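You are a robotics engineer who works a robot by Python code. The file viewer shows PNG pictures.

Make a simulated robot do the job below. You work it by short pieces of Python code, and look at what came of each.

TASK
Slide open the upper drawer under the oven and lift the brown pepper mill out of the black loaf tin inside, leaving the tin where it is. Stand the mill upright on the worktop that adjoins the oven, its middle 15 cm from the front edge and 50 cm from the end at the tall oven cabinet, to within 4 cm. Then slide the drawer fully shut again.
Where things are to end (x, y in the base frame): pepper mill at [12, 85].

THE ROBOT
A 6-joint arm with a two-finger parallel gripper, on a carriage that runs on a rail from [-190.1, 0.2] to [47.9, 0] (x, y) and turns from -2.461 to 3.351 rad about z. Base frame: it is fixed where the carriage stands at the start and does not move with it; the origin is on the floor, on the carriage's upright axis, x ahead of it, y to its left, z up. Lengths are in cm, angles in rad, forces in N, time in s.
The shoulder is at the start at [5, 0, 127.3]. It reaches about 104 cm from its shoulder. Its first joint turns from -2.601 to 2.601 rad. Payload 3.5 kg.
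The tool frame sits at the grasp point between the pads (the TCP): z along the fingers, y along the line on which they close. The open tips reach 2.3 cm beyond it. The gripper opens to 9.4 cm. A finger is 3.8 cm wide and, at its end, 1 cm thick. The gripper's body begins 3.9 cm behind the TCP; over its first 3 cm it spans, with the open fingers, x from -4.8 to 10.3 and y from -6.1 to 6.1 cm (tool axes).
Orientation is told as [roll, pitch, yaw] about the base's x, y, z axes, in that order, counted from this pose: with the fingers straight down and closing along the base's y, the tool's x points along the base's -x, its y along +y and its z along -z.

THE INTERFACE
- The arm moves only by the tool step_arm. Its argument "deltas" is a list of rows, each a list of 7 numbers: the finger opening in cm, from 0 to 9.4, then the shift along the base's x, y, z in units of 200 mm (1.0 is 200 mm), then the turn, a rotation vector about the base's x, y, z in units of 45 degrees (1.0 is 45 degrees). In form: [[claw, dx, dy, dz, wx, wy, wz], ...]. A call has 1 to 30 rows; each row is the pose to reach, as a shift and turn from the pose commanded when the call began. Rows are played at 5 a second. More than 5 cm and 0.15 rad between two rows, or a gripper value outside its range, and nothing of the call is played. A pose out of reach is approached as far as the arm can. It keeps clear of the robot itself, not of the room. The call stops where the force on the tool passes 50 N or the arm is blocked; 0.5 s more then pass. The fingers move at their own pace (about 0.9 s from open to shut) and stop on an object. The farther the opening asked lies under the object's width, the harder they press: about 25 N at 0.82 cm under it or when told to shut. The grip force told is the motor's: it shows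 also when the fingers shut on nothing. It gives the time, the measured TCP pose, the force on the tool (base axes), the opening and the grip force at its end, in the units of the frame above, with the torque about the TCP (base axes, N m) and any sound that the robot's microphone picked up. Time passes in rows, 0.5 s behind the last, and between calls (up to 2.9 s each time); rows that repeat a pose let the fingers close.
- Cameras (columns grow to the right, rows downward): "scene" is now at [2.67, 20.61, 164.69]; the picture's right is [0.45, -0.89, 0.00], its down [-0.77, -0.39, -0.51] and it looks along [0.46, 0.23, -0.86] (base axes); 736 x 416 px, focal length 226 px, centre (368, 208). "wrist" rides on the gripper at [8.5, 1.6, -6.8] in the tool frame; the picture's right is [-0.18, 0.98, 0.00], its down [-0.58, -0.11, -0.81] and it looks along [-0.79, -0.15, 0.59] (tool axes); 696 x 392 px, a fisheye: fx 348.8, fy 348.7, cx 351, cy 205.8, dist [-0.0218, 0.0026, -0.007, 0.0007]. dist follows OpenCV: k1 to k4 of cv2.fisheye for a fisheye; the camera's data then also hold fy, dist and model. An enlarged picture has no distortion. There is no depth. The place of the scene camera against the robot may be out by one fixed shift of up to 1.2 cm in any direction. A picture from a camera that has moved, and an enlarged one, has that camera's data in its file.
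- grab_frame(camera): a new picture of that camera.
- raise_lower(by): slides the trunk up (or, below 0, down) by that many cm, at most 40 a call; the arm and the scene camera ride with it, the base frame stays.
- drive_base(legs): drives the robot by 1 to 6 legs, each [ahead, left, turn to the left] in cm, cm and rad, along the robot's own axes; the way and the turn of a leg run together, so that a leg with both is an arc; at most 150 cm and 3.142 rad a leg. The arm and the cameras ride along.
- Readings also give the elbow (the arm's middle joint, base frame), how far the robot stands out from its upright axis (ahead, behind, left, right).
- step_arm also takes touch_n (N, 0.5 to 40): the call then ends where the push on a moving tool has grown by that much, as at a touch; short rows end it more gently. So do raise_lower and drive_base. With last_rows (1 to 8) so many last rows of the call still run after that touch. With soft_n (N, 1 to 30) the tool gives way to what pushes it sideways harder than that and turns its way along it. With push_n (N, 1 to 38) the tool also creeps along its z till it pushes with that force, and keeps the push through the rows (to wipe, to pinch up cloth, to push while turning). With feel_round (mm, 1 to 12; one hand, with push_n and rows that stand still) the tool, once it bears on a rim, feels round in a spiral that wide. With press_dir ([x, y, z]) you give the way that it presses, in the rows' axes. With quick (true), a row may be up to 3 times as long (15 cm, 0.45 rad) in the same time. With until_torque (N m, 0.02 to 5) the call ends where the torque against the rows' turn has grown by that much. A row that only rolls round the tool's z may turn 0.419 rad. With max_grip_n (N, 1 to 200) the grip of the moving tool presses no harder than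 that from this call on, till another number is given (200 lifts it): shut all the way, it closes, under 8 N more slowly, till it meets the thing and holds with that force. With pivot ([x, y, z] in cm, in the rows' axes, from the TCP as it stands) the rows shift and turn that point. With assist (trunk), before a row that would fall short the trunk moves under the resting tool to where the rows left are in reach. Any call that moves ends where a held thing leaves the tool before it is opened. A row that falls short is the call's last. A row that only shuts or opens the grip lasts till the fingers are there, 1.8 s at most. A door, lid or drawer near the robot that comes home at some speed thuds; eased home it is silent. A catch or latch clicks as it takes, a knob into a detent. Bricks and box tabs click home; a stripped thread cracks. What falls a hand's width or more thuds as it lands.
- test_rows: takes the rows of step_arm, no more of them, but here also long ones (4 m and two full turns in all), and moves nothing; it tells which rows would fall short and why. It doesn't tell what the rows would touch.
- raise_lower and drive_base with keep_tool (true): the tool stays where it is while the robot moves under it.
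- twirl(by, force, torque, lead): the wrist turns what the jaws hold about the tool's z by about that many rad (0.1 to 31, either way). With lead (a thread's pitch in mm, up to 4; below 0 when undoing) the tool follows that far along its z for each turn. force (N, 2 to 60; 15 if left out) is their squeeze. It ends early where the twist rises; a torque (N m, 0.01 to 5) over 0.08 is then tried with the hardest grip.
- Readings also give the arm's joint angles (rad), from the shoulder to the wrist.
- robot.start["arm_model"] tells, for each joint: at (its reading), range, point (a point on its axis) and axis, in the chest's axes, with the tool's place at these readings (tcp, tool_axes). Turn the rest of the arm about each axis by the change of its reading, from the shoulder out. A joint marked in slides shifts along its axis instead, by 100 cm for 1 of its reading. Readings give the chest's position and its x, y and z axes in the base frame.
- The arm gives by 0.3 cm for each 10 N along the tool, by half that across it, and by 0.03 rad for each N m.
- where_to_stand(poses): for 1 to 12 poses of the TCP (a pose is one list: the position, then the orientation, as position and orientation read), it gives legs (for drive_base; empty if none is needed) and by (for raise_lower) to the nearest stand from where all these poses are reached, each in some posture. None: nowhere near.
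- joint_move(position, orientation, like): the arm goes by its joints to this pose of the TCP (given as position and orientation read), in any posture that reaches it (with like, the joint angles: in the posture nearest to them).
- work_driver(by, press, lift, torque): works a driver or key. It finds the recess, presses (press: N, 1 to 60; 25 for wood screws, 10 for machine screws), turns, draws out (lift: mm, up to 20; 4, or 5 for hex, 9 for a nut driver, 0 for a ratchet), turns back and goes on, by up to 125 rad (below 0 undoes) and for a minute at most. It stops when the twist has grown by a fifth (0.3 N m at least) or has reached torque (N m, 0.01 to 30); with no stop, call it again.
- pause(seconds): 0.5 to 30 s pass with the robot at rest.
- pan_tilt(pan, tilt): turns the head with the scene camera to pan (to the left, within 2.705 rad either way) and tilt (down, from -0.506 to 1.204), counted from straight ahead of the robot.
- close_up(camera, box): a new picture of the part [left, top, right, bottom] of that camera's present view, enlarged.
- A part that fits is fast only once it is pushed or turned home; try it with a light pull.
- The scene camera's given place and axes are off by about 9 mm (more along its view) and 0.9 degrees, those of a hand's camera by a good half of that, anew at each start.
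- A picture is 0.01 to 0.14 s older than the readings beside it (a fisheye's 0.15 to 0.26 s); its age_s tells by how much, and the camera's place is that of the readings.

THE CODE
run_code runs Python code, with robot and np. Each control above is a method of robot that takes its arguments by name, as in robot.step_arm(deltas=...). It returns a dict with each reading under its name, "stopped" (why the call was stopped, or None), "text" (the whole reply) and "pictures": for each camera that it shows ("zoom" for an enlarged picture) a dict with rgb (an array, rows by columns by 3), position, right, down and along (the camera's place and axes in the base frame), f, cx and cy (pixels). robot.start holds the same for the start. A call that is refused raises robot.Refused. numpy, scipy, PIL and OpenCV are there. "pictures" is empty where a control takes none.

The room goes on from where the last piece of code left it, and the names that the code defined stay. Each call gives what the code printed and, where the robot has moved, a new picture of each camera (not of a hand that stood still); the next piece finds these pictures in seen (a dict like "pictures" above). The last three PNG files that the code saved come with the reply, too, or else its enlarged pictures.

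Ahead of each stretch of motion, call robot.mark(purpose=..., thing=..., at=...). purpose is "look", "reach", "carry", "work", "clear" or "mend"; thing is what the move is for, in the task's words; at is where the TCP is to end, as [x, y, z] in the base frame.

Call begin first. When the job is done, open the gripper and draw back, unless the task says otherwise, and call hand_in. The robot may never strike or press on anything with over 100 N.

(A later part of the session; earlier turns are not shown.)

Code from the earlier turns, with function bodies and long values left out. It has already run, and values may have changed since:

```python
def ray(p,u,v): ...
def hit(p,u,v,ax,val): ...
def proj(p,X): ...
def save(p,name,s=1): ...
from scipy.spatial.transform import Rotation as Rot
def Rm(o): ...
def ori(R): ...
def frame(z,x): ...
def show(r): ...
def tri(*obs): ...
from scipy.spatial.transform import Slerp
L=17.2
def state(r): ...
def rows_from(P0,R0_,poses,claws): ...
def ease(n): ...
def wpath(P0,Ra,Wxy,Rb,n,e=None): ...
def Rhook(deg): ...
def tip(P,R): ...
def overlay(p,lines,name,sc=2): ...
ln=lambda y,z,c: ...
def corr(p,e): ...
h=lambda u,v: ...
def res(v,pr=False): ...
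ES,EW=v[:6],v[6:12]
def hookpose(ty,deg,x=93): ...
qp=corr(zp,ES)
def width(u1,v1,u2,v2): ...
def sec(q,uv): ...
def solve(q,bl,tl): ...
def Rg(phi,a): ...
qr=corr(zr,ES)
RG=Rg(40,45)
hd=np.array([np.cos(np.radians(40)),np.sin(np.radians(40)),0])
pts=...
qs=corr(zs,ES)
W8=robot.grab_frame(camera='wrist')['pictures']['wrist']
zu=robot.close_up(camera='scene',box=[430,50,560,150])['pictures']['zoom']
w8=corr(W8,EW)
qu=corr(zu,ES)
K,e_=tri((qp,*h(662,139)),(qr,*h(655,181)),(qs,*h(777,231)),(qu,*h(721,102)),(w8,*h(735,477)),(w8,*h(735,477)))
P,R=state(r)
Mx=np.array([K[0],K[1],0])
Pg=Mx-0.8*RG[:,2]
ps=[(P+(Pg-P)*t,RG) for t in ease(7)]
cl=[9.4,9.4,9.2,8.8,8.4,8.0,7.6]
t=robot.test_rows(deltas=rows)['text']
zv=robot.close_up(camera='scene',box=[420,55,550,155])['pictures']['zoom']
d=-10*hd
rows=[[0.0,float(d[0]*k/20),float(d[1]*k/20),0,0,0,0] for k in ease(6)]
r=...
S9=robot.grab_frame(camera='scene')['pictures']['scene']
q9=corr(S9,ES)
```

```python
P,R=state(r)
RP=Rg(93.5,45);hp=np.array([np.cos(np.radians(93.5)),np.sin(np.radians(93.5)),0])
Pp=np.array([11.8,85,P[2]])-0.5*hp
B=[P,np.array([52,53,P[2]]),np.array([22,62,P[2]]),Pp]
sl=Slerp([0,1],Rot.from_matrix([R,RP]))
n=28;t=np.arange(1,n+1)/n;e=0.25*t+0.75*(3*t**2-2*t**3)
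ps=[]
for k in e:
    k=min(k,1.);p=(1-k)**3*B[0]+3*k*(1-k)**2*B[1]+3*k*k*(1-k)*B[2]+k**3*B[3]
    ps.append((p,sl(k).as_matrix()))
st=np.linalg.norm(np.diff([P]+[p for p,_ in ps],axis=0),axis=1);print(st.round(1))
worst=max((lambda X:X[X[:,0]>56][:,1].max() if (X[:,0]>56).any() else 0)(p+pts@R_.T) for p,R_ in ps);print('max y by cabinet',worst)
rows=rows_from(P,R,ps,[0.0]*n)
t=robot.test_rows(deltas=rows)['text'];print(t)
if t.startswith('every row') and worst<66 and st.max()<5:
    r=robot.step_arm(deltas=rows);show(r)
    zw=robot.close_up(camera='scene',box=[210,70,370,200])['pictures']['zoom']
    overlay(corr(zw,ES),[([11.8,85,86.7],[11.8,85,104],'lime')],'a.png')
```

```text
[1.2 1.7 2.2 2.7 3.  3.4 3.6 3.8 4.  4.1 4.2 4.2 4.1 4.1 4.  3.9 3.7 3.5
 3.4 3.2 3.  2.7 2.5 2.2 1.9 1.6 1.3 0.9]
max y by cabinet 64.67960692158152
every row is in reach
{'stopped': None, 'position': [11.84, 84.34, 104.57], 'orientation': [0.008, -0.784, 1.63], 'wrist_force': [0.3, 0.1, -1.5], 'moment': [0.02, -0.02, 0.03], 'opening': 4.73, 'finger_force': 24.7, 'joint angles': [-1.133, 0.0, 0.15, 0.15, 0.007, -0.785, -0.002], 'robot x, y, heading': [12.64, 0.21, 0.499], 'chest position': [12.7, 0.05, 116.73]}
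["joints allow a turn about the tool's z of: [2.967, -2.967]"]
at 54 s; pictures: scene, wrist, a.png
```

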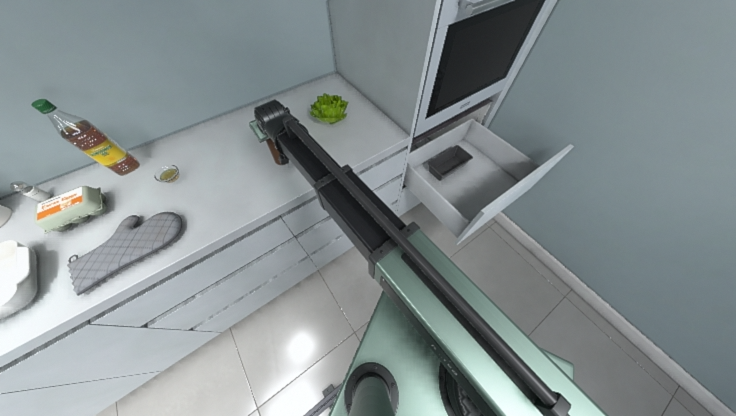

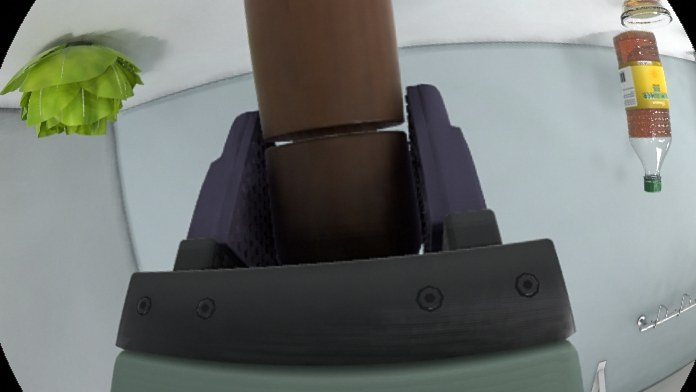

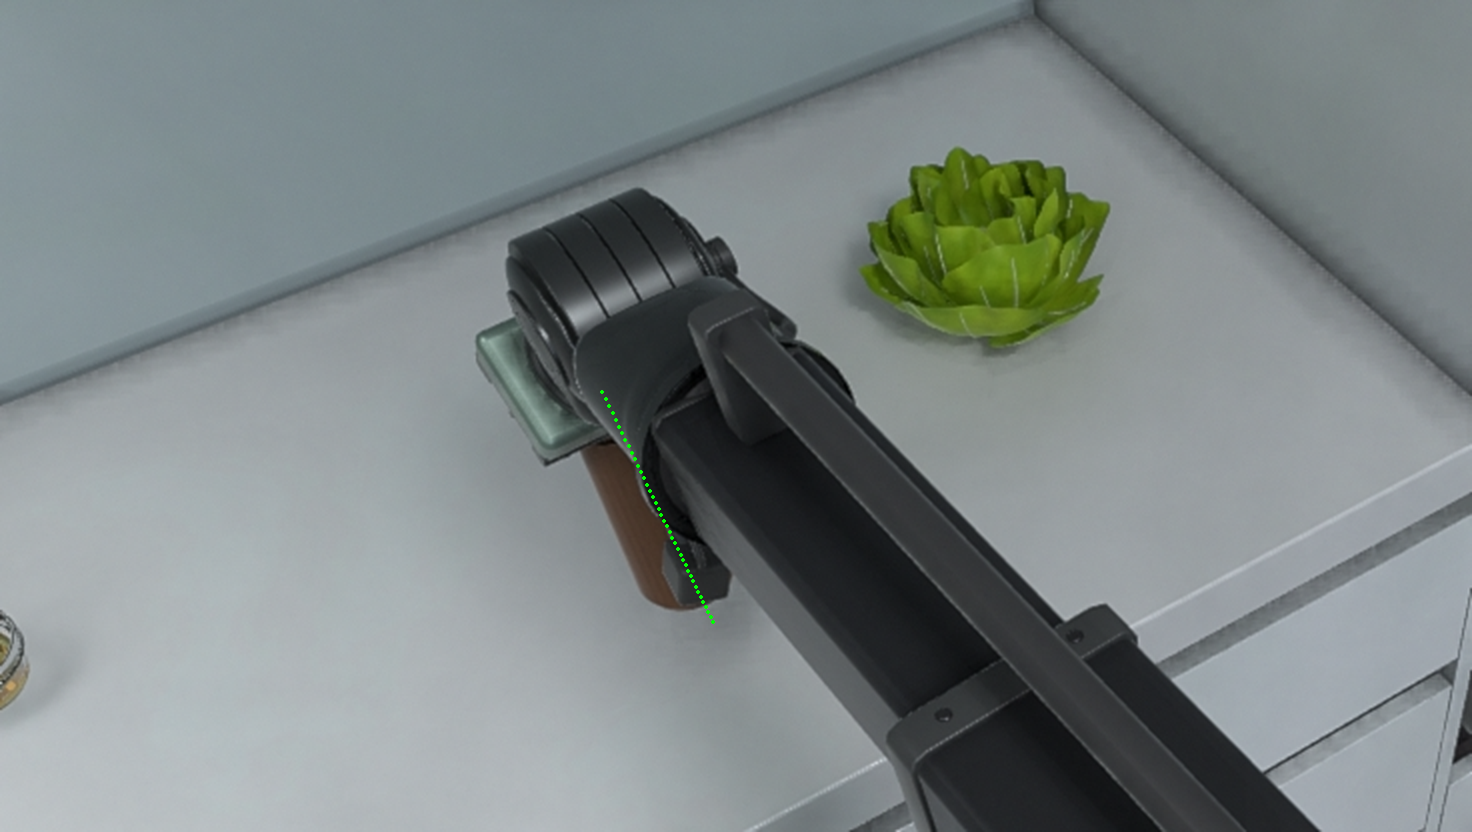

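```python
r=robot.raise_lower(by=-5.5,touch_n=3.5);show(r)
zw=robot.close_up(camera='scene',box=[235,95,335,185])['pictures']['zoom']
overlay(corr(zw,ES),[([11.8,85,86.7],[11.8,85,104],'lime')],'a.png')
```

```text
{'stopped': 'the force on the tool changed by as much as was asked; the commanded pose is now the measured one', 'position': [11.93, 84.34, 100.47], 'orientation': [0.009, -0.784, 1.627], 'wrist_force': [1.2, -0.3, -1.6], 'moment': [-0.01, 0.01, -0.01], 'opening': 4.7, 'finger_force': 24.1, 'joint angles': [-1.133, 0.0, 0.15, 0.15, 0.007, -0.787, -0.003], 'robot x, y, heading': [12.64, 0.21, 0.499], 'chest position': [12.66, 0.01, 112.73]}
at 57 s; pictures: scene, wrist, a.png
```

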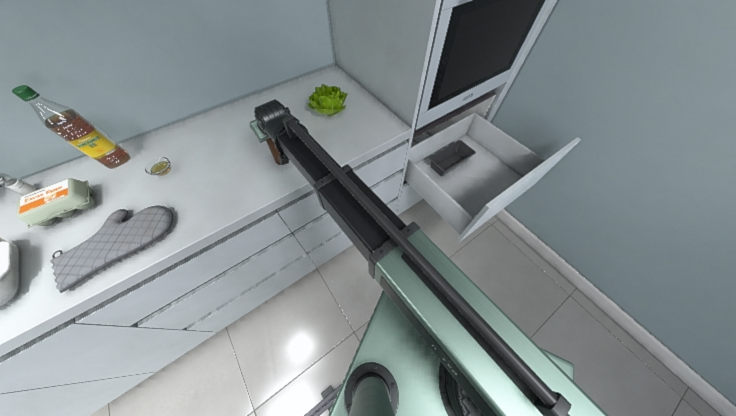

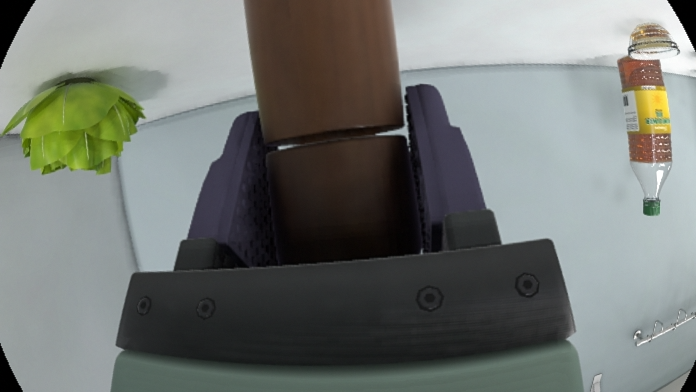

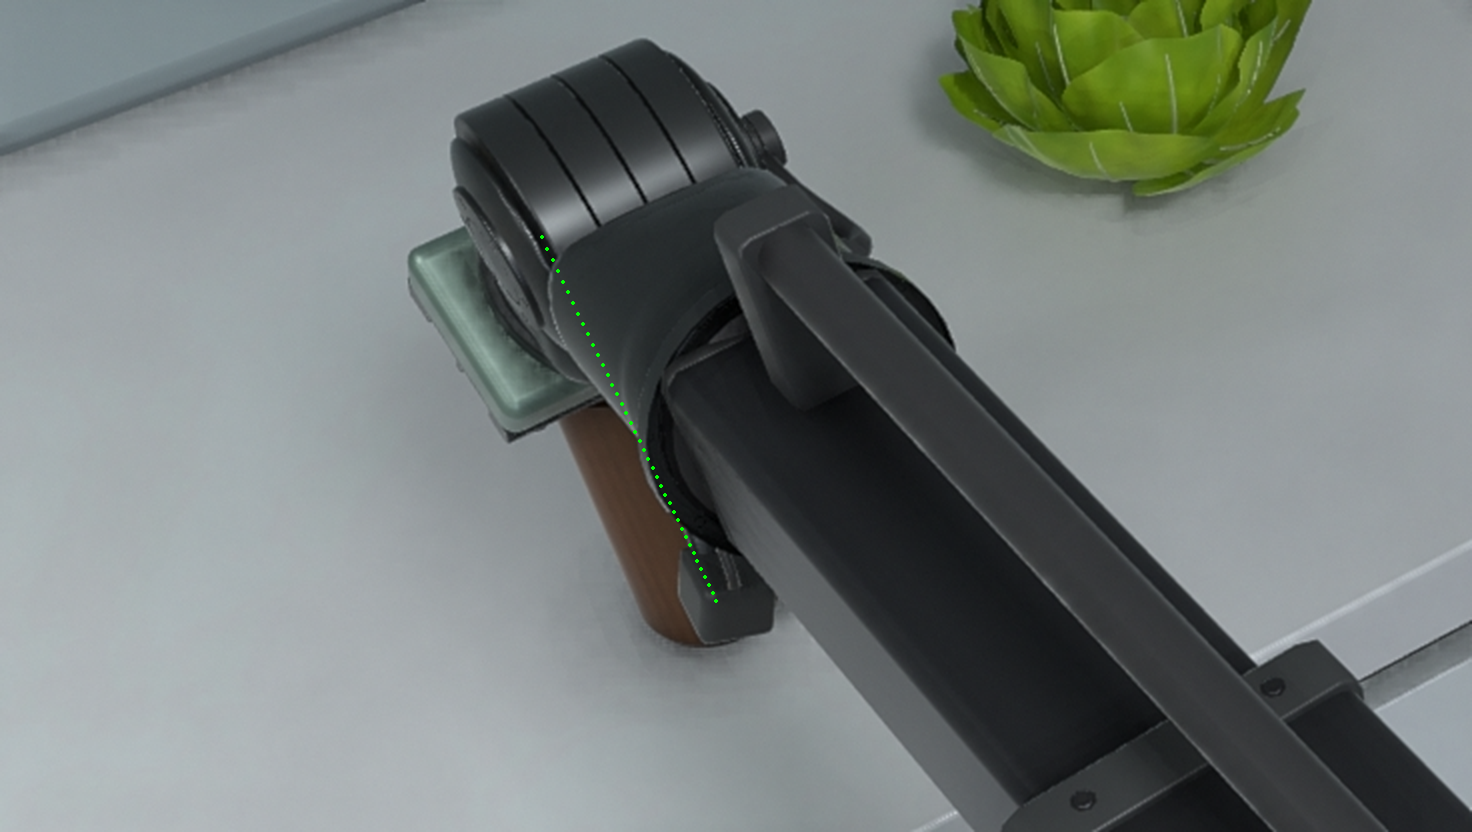

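```python
P,R=state(r)
d=-14*hp
robot.mark(purpose='clear',thing='brown pepper mill',at=[float(x) for x in (P+d).round(1)])
rows=[[c,0,0,0,0,0,0] for c in (5.2,6.2,7.6,9.4)]+[[9.4,float(d[0]*k/20),float(d[1]*k/20),0,0,0,0] for k in ease(8)]
r=robot.step_arm(deltas=rows);show(r)
zx=robot.close_up(camera='scene',box=[235,95,335,185])['pictures']['zoom']
overlay(corr(zx,ES),[([11.8,85,86.7],[11.8,85,104],'lime')],'a.png')
```

```text
{'stopped': None, 'position': [12.68, 70.4, 100.49], 'orientation': [0.006, -0.785, 1.629], 'wrist_force': [0.3, 0.9, 0.5], 'moment': [-0.03, -0.01, 0.0], 'opening': 9.42, 'finger_force': 0.1, 'joint angles': [-1.134, 0.0, 0.08, 0.08, 0.005, -0.785, 0.002], 'robot x, y, heading': [12.64, 0.21, 0.499], 'chest position': [12.65, 0.03, 112.74]}
["joints allow a turn about the tool's z of: [2.967, -2.967]"]
at 61 s; pictures: scene, wrist, a.png
```

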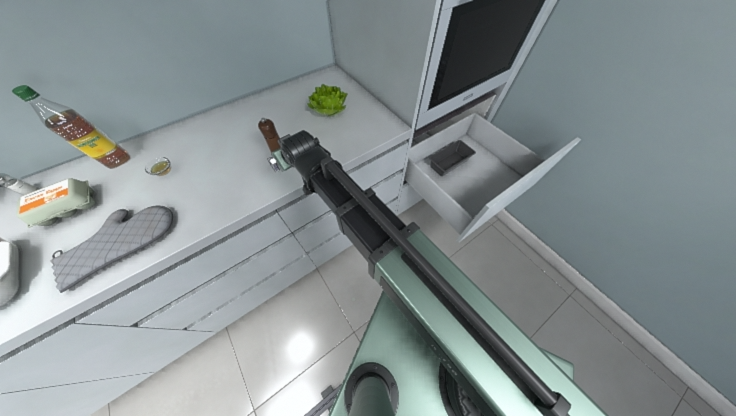

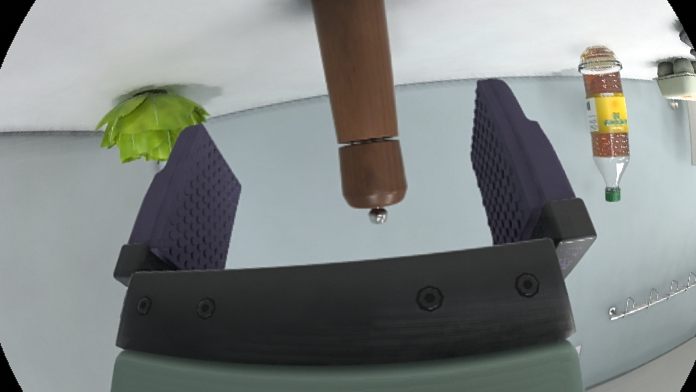

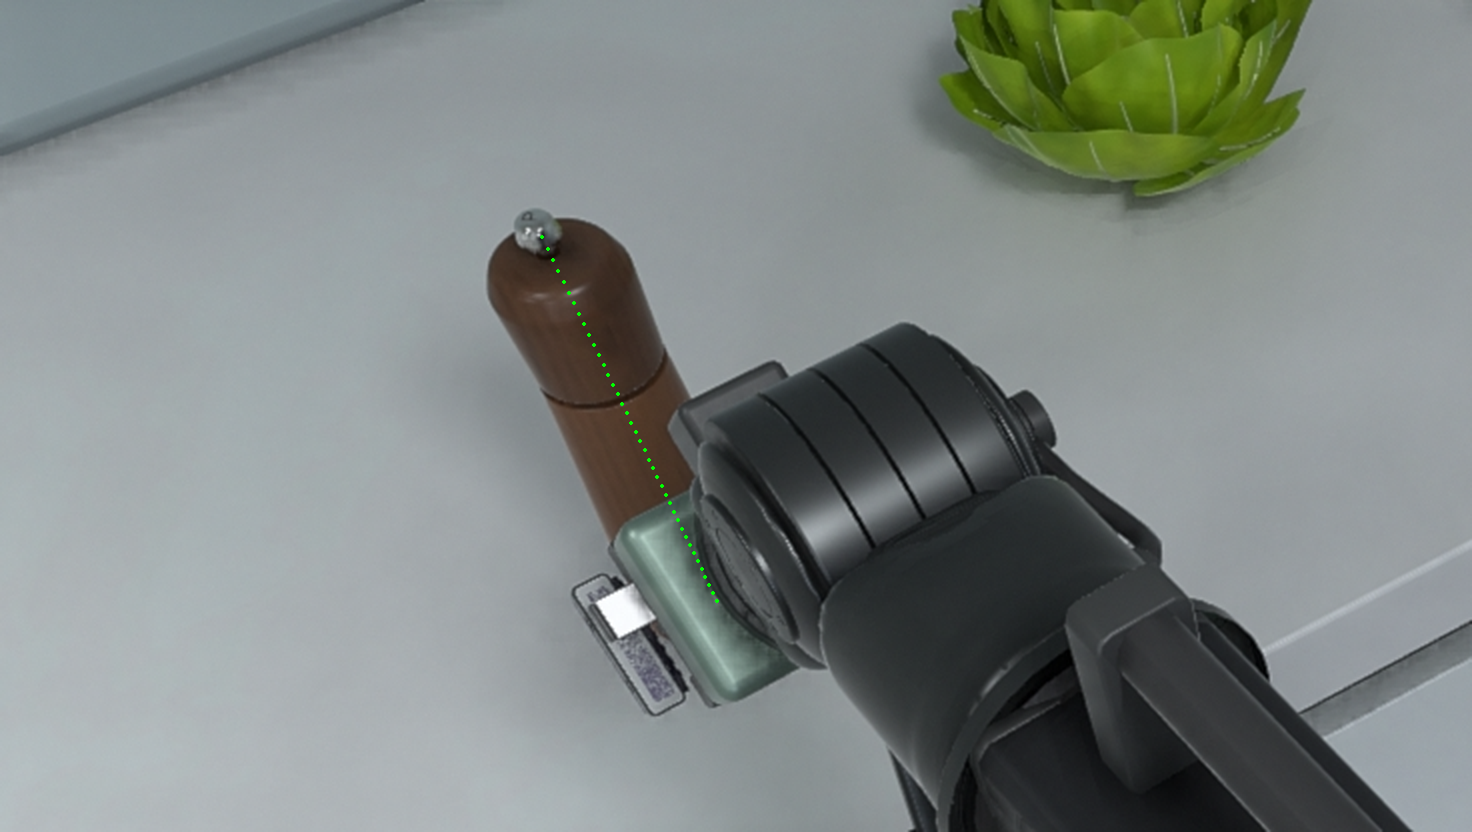

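```python
P,R=state(r);RC=Rg(90,45)
robot.mark(purpose='reach',thing='upper drawer under the oven',at=[85,21.5,76])
n=24
ps=wpath(P,R,(85,21.5-L*RC[1,2]),RC,n)
st=np.linalg.norm(np.diff([P]+[p for p,_ in ps],axis=0),axis=1);print(st.max())
rows=rows_from(P,R,ps,[9.4]*n)
t=robot.test_rows(deltas=rows)['text'];print(t)
if t.startswith('every row') and st.max()<5:
    r=robot.step_arm(deltas=rows);show(r)
    SA=robot.grab_frame(camera='scene')['pictures']['scene']
    zy=robot.close_up(camera='scene',box=[400,100,500,200])['pictures']['zoom'];qy=corr(zy,ES)
    rim=[[81.3,59.2,56.4],[105.2,58.9,56.4],[105.6,70.6,56.4],[81.6,71.1,56.4]]
    overlay(qy,[(rim[i],rim[(i+1)%4],'lime') for i in range(4)],'a.png')
    if r['stopped'] is None and r['position'][1]<22.5:
        r=robot.raise_lower(by=-24.5);show(r)
```

```text
4.540636427072123
every row is in reach
{'stopped': None, 'position': [85.01, 21.58, 100.67], 'orientation': [0.005, -0.789, 1.571], 'wrist_force': [0.6, 0.4, -0.1], 'moment': [-0.02, 0.01, -0.06], 'opening': 9.42, 'finger_force': 0.1, 'joint angles': [0.398, 0.0, 0.141, 0.141, 0.787, -1.504, -1.499], 'robot x, y, heading': [12.64, 0.21, 0.499], 'chest position': [12.64, 0.03, 112.72]}
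["joints allow a turn about the tool's z of: [4.363, -1.396]"]
{'stopped': None, 'position': [84.96, 21.64, 76.04], 'orientation': [0.005, -0.789, 1.572], 'wrist_force': [-1.4, -0.2, -0.1], 'moment': [0.0, 0.01, -0.01], 'opening': 9.42, 'finger_force': 0.0, 'joint angles': [0.398, 0.0, 0.141, 0.141, 0.785, -1.503, -1.499], 'robot x, y, heading': [12.64, 0.21, 0.499], 'chest position': [12.68, -0.02, 88.26]}
at 70 s; pictures: scene, wrist, a.png
```

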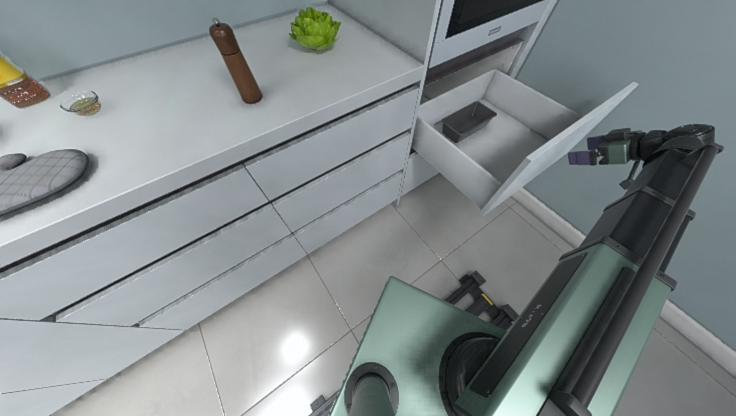

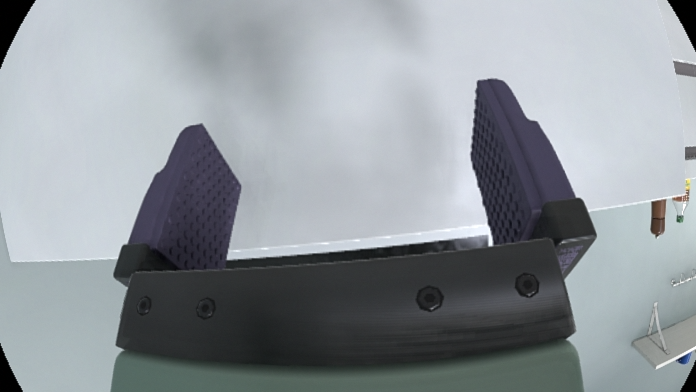

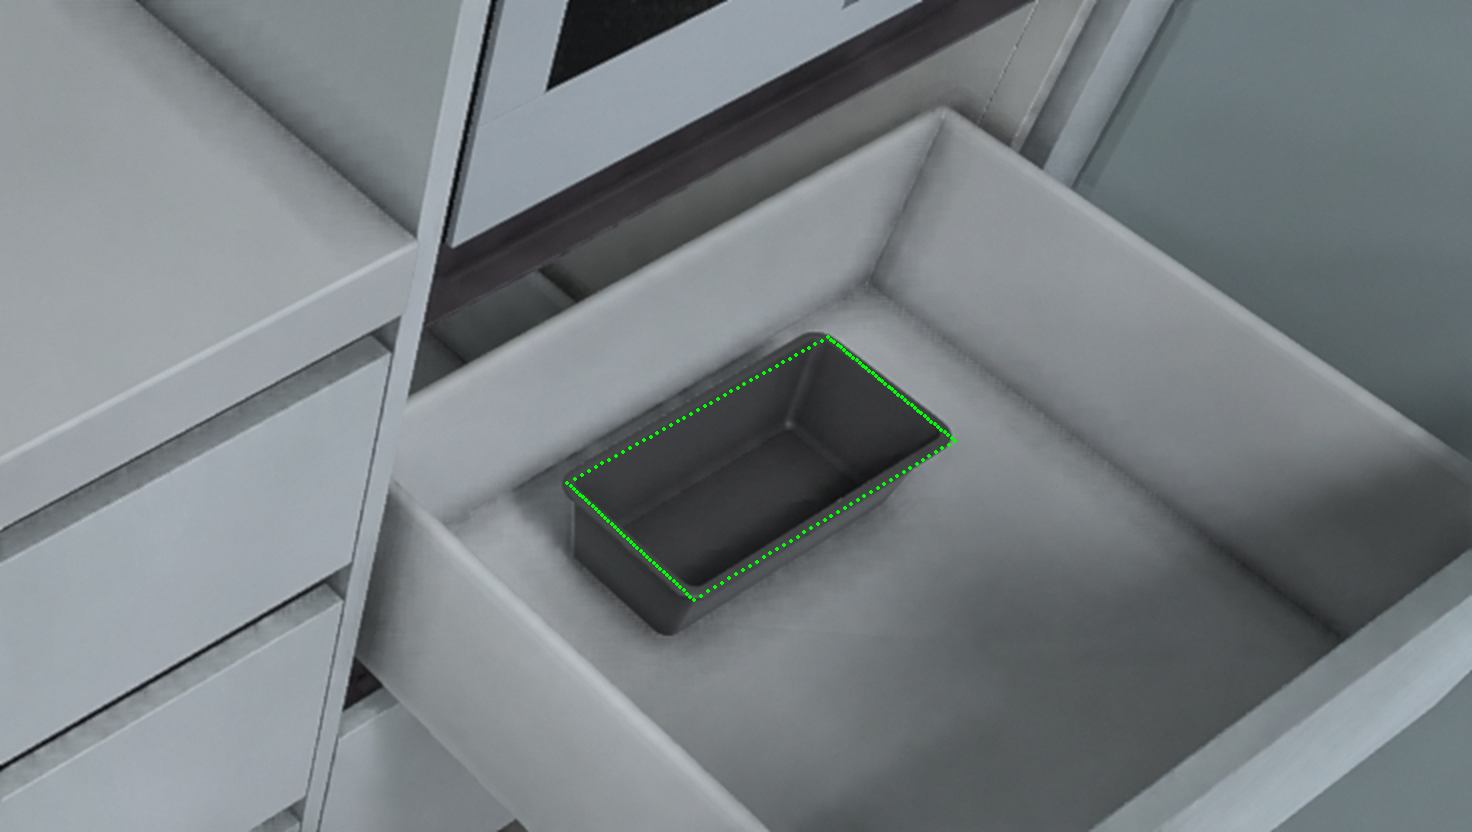

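```python
P,R=state(r)
robot.mark(purpose='work',thing='upper drawer under the oven',at=[85,67,76])
n=28;t=np.arange(1,n+1)/n;e=3*t**2-2*t**3;D=64-P[1]
rows=[[9.4,0,float(D*k/20),0,0,0,0] for k in e]
t=robot.test_rows(deltas=rows+[[9.4,0,float((D+4)/20),0,0,0,0]])['text'];print(t)
if t.startswith('every row'):
    r=robot.step_arm(deltas=rows);show(r)
    if r['stopped'] is None:
        r=robot.step_arm(deltas=[[9.4,0,float(k/20),0,0,0,0] for k in (0.5,1,1.5,2,2.4,2.7,3.0,3.3,3.6,3.9)],touch_n=10);show(r)
    zz=robot.close_up(camera='scene',box=[385,20,555,150])['pictures']['zoom'];save(zz,'a.png',2)
```

```text
every row is in reach
{'stopped': None, 'position': [84.97, 63.79, 76.1], 'orientation': [0.007, -0.786, 1.564], 'wrist_force': [-0.7, -2.8, -1.1], 'moment': [-0.03, 0.03, -0.16], 'opening': 9.41, 'finger_force': 0.1, 'joint angles': [-0.127, 0.0, 0.22, 0.22, 0.684, -1.145, -1.094], 'robot x, y, heading': [12.64, 0.21, 0.499], 'chest position': [12.68, -0.04, 88.26]}
["joints allow a turn about the tool's z of: [4.014, -1.92]"]
{'stopped': "stopped in row 10: the force on the tool changed by as much as was asked; the commanded pose now lies on the row's line, as far along as the tool got", 'position': [84.91, 66.89, 76.08], 'orientation': [0.007, -0.787, 1.564], 'wrist_force': [-0.9, -3.7, -1.1], 'moment': [-0.04, -0.01, 0.0], 'opening': 9.41, 'finger_force': 0.1, 'joint angles': [-0.157, 0.0, 0.229, 0.229, 0.674, -1.126, -1.068], 'robot x, y, heading': [12.64, 0.21, 0.501], 'chest position': [12.68, -0.03, 88.26]}
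["joints allow a turn about the tool's z of: [4.014, -1.92]", 'heard: click', "stopped in row 10: the force on the tool changed by as much as was asked; the commanded pose now lies on the row's line, as far along as the tool got"]
at 78 s; pictures: scene, wrist, a.png
```

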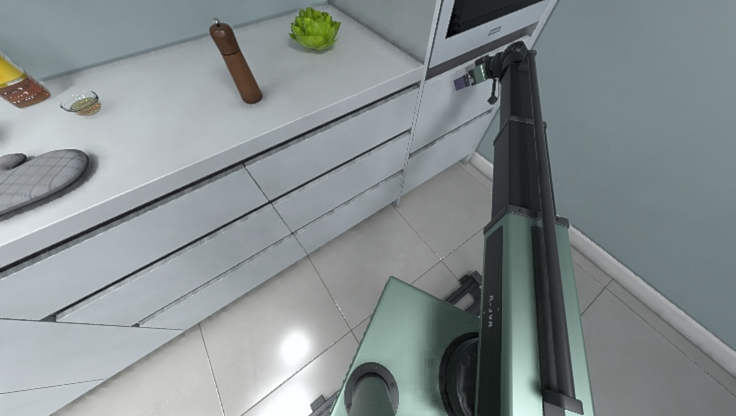

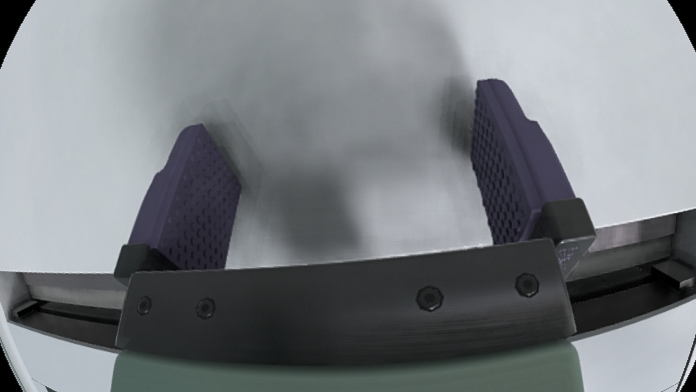

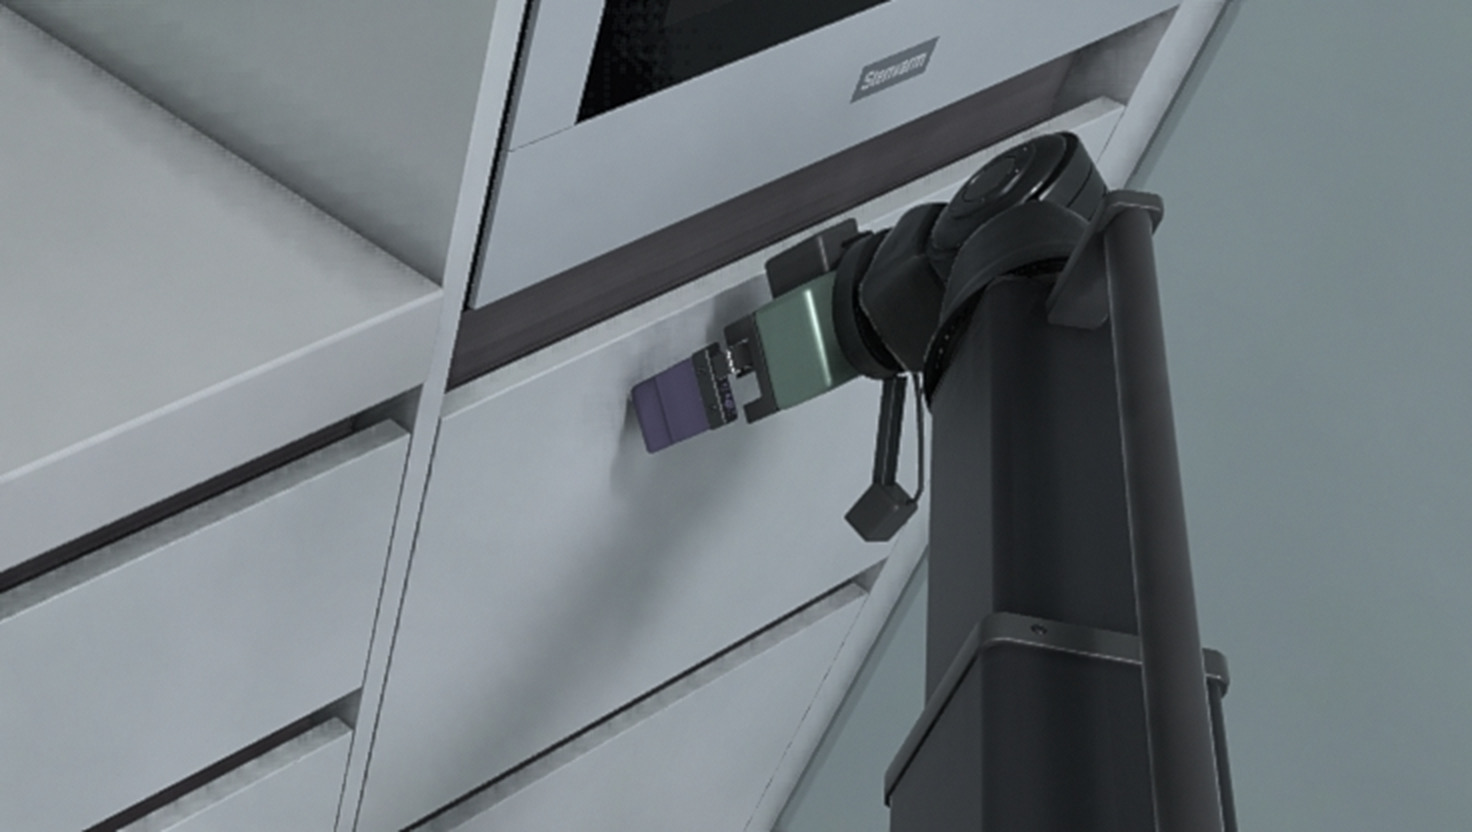

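```python
robot.mark(purpose='clear',thing='upper drawer under the oven',at=[82,49,76])
rows=[[9.4,float(-3*k*k/20),float(-18*k/20),0,0,0,0] for k in ease(9)]
r=robot.step_arm(deltas=rows);show(r)
z1=robot.close_up(camera='scene',box=[385,20,555,150])['pictures']['zoom']
overlay(corr(z1,ES),[([63.63,69.89,79.6],[123.17,69.89,79.6],'red'),([63.63,69.89,79.6],[63.63,69.89,46.7],'red')],'a.png')
z2=robot.close_up(camera='scene',box=[170,5,430,145])['pictures']['zoom'];q2_=corr(z2,ES)
circ=[np.array([12+4*np.cos(a_),85+4*np.sin(a_),86.8]) for a_ in np.linspace(0,2*np.pi,9)]
overlay(q2_,[([12,85,86.8],[12,85,104.2],'lime'),([-10,69.9,86.8],[61.6,69.9,86.8],'red')]+[(circ[i],circ[i+1],'yellow') for i in range(8)],'b.png')
```

```text
{'stopped': None, 'position': [81.92, 48.9, 76.02], 'orientation': [0.006, -0.789, 1.566], 'wrist_force': [0.1, -0.1, 0.2], 'moment': [-0.03, 0.0, -0.03], 'opening': 9.42, 'finger_force': 0.1, 'joint angles': [0.014, 0.0, 0.168, 0.168, 0.73, -1.234, -1.211], 'robot x, y, heading': [12.64, 0.21, 0.499], 'chest position': [12.68, -0.02, 88.26]}
["joints allow a turn about the tool's z of: [4.189, -1.745]"]
at 80 s; pictures: scene, wrist, a.png, b.png
```

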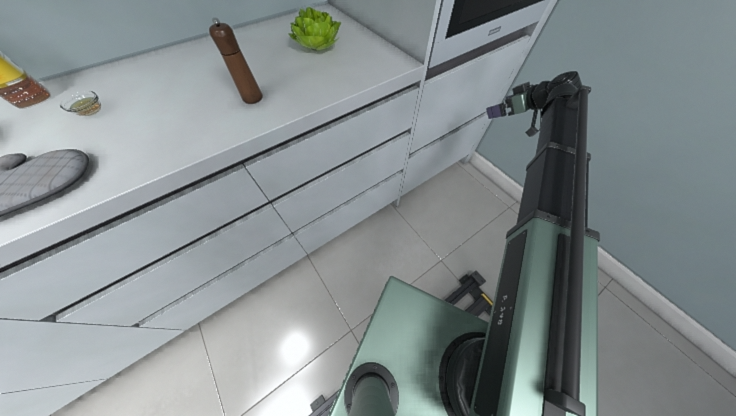

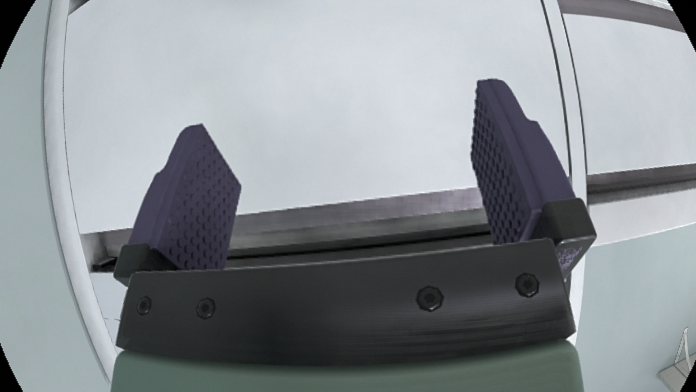

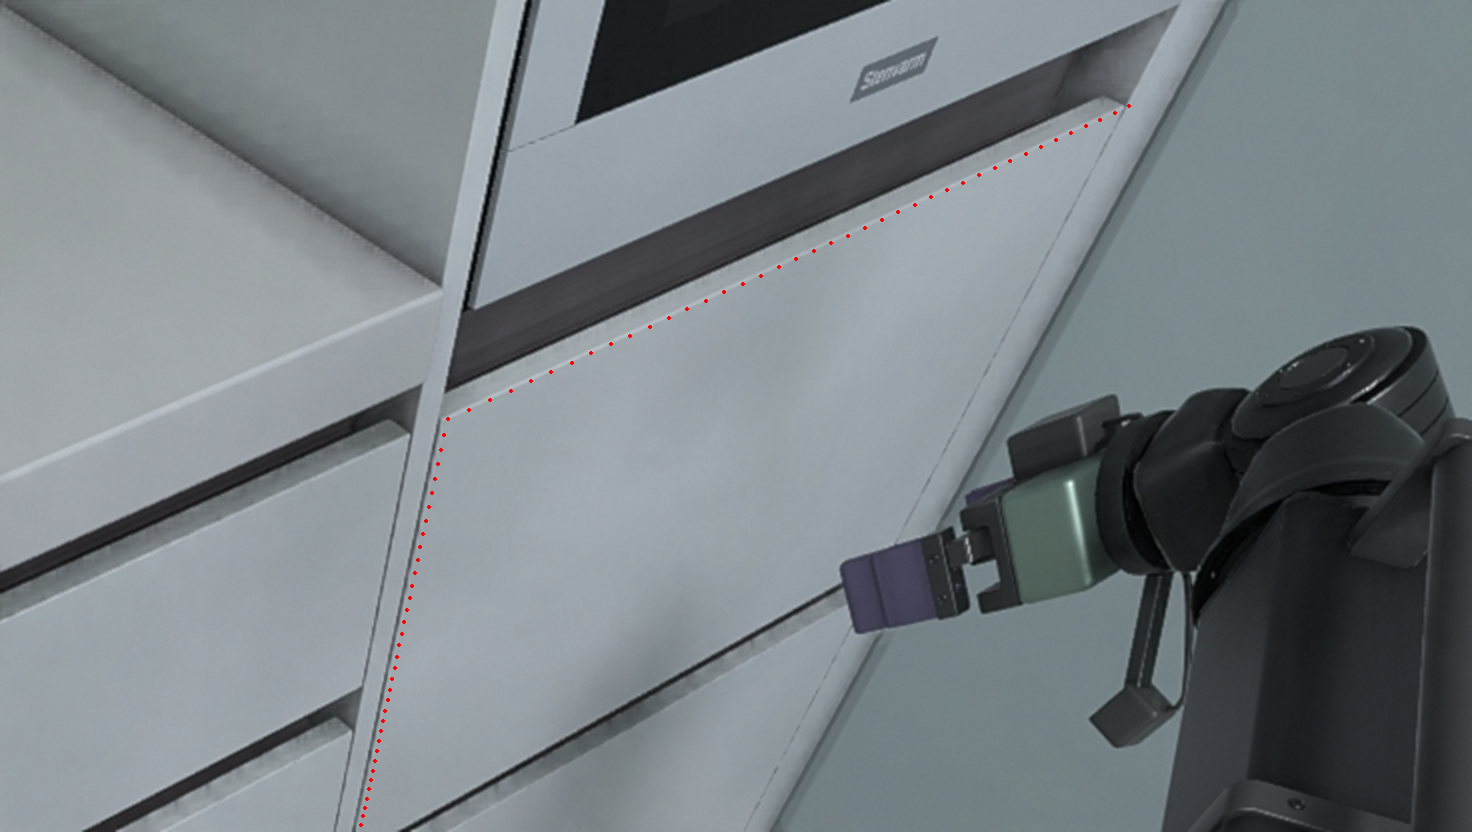

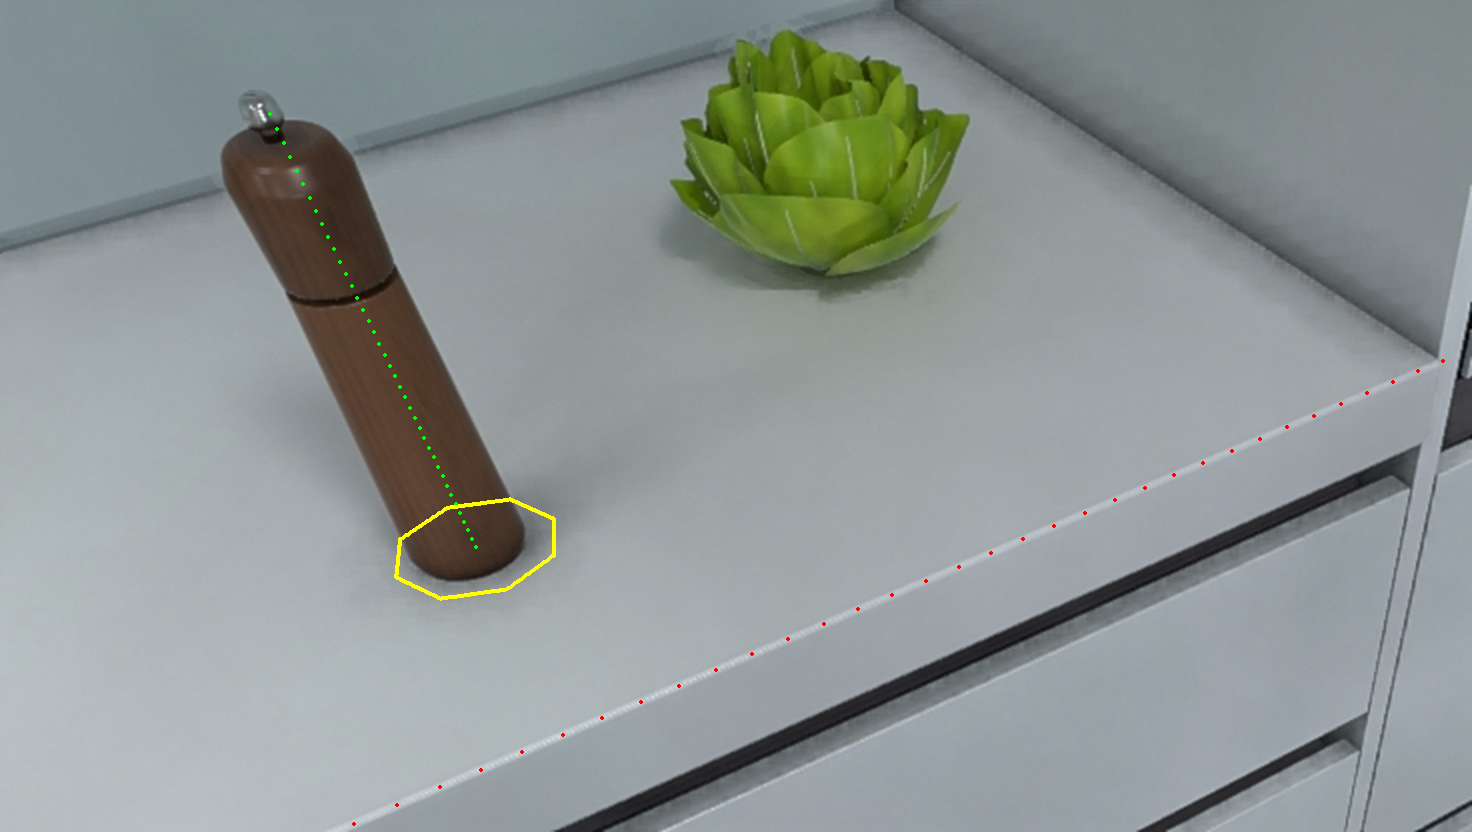

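Request:
hand_in()

```text
Handed in.
```

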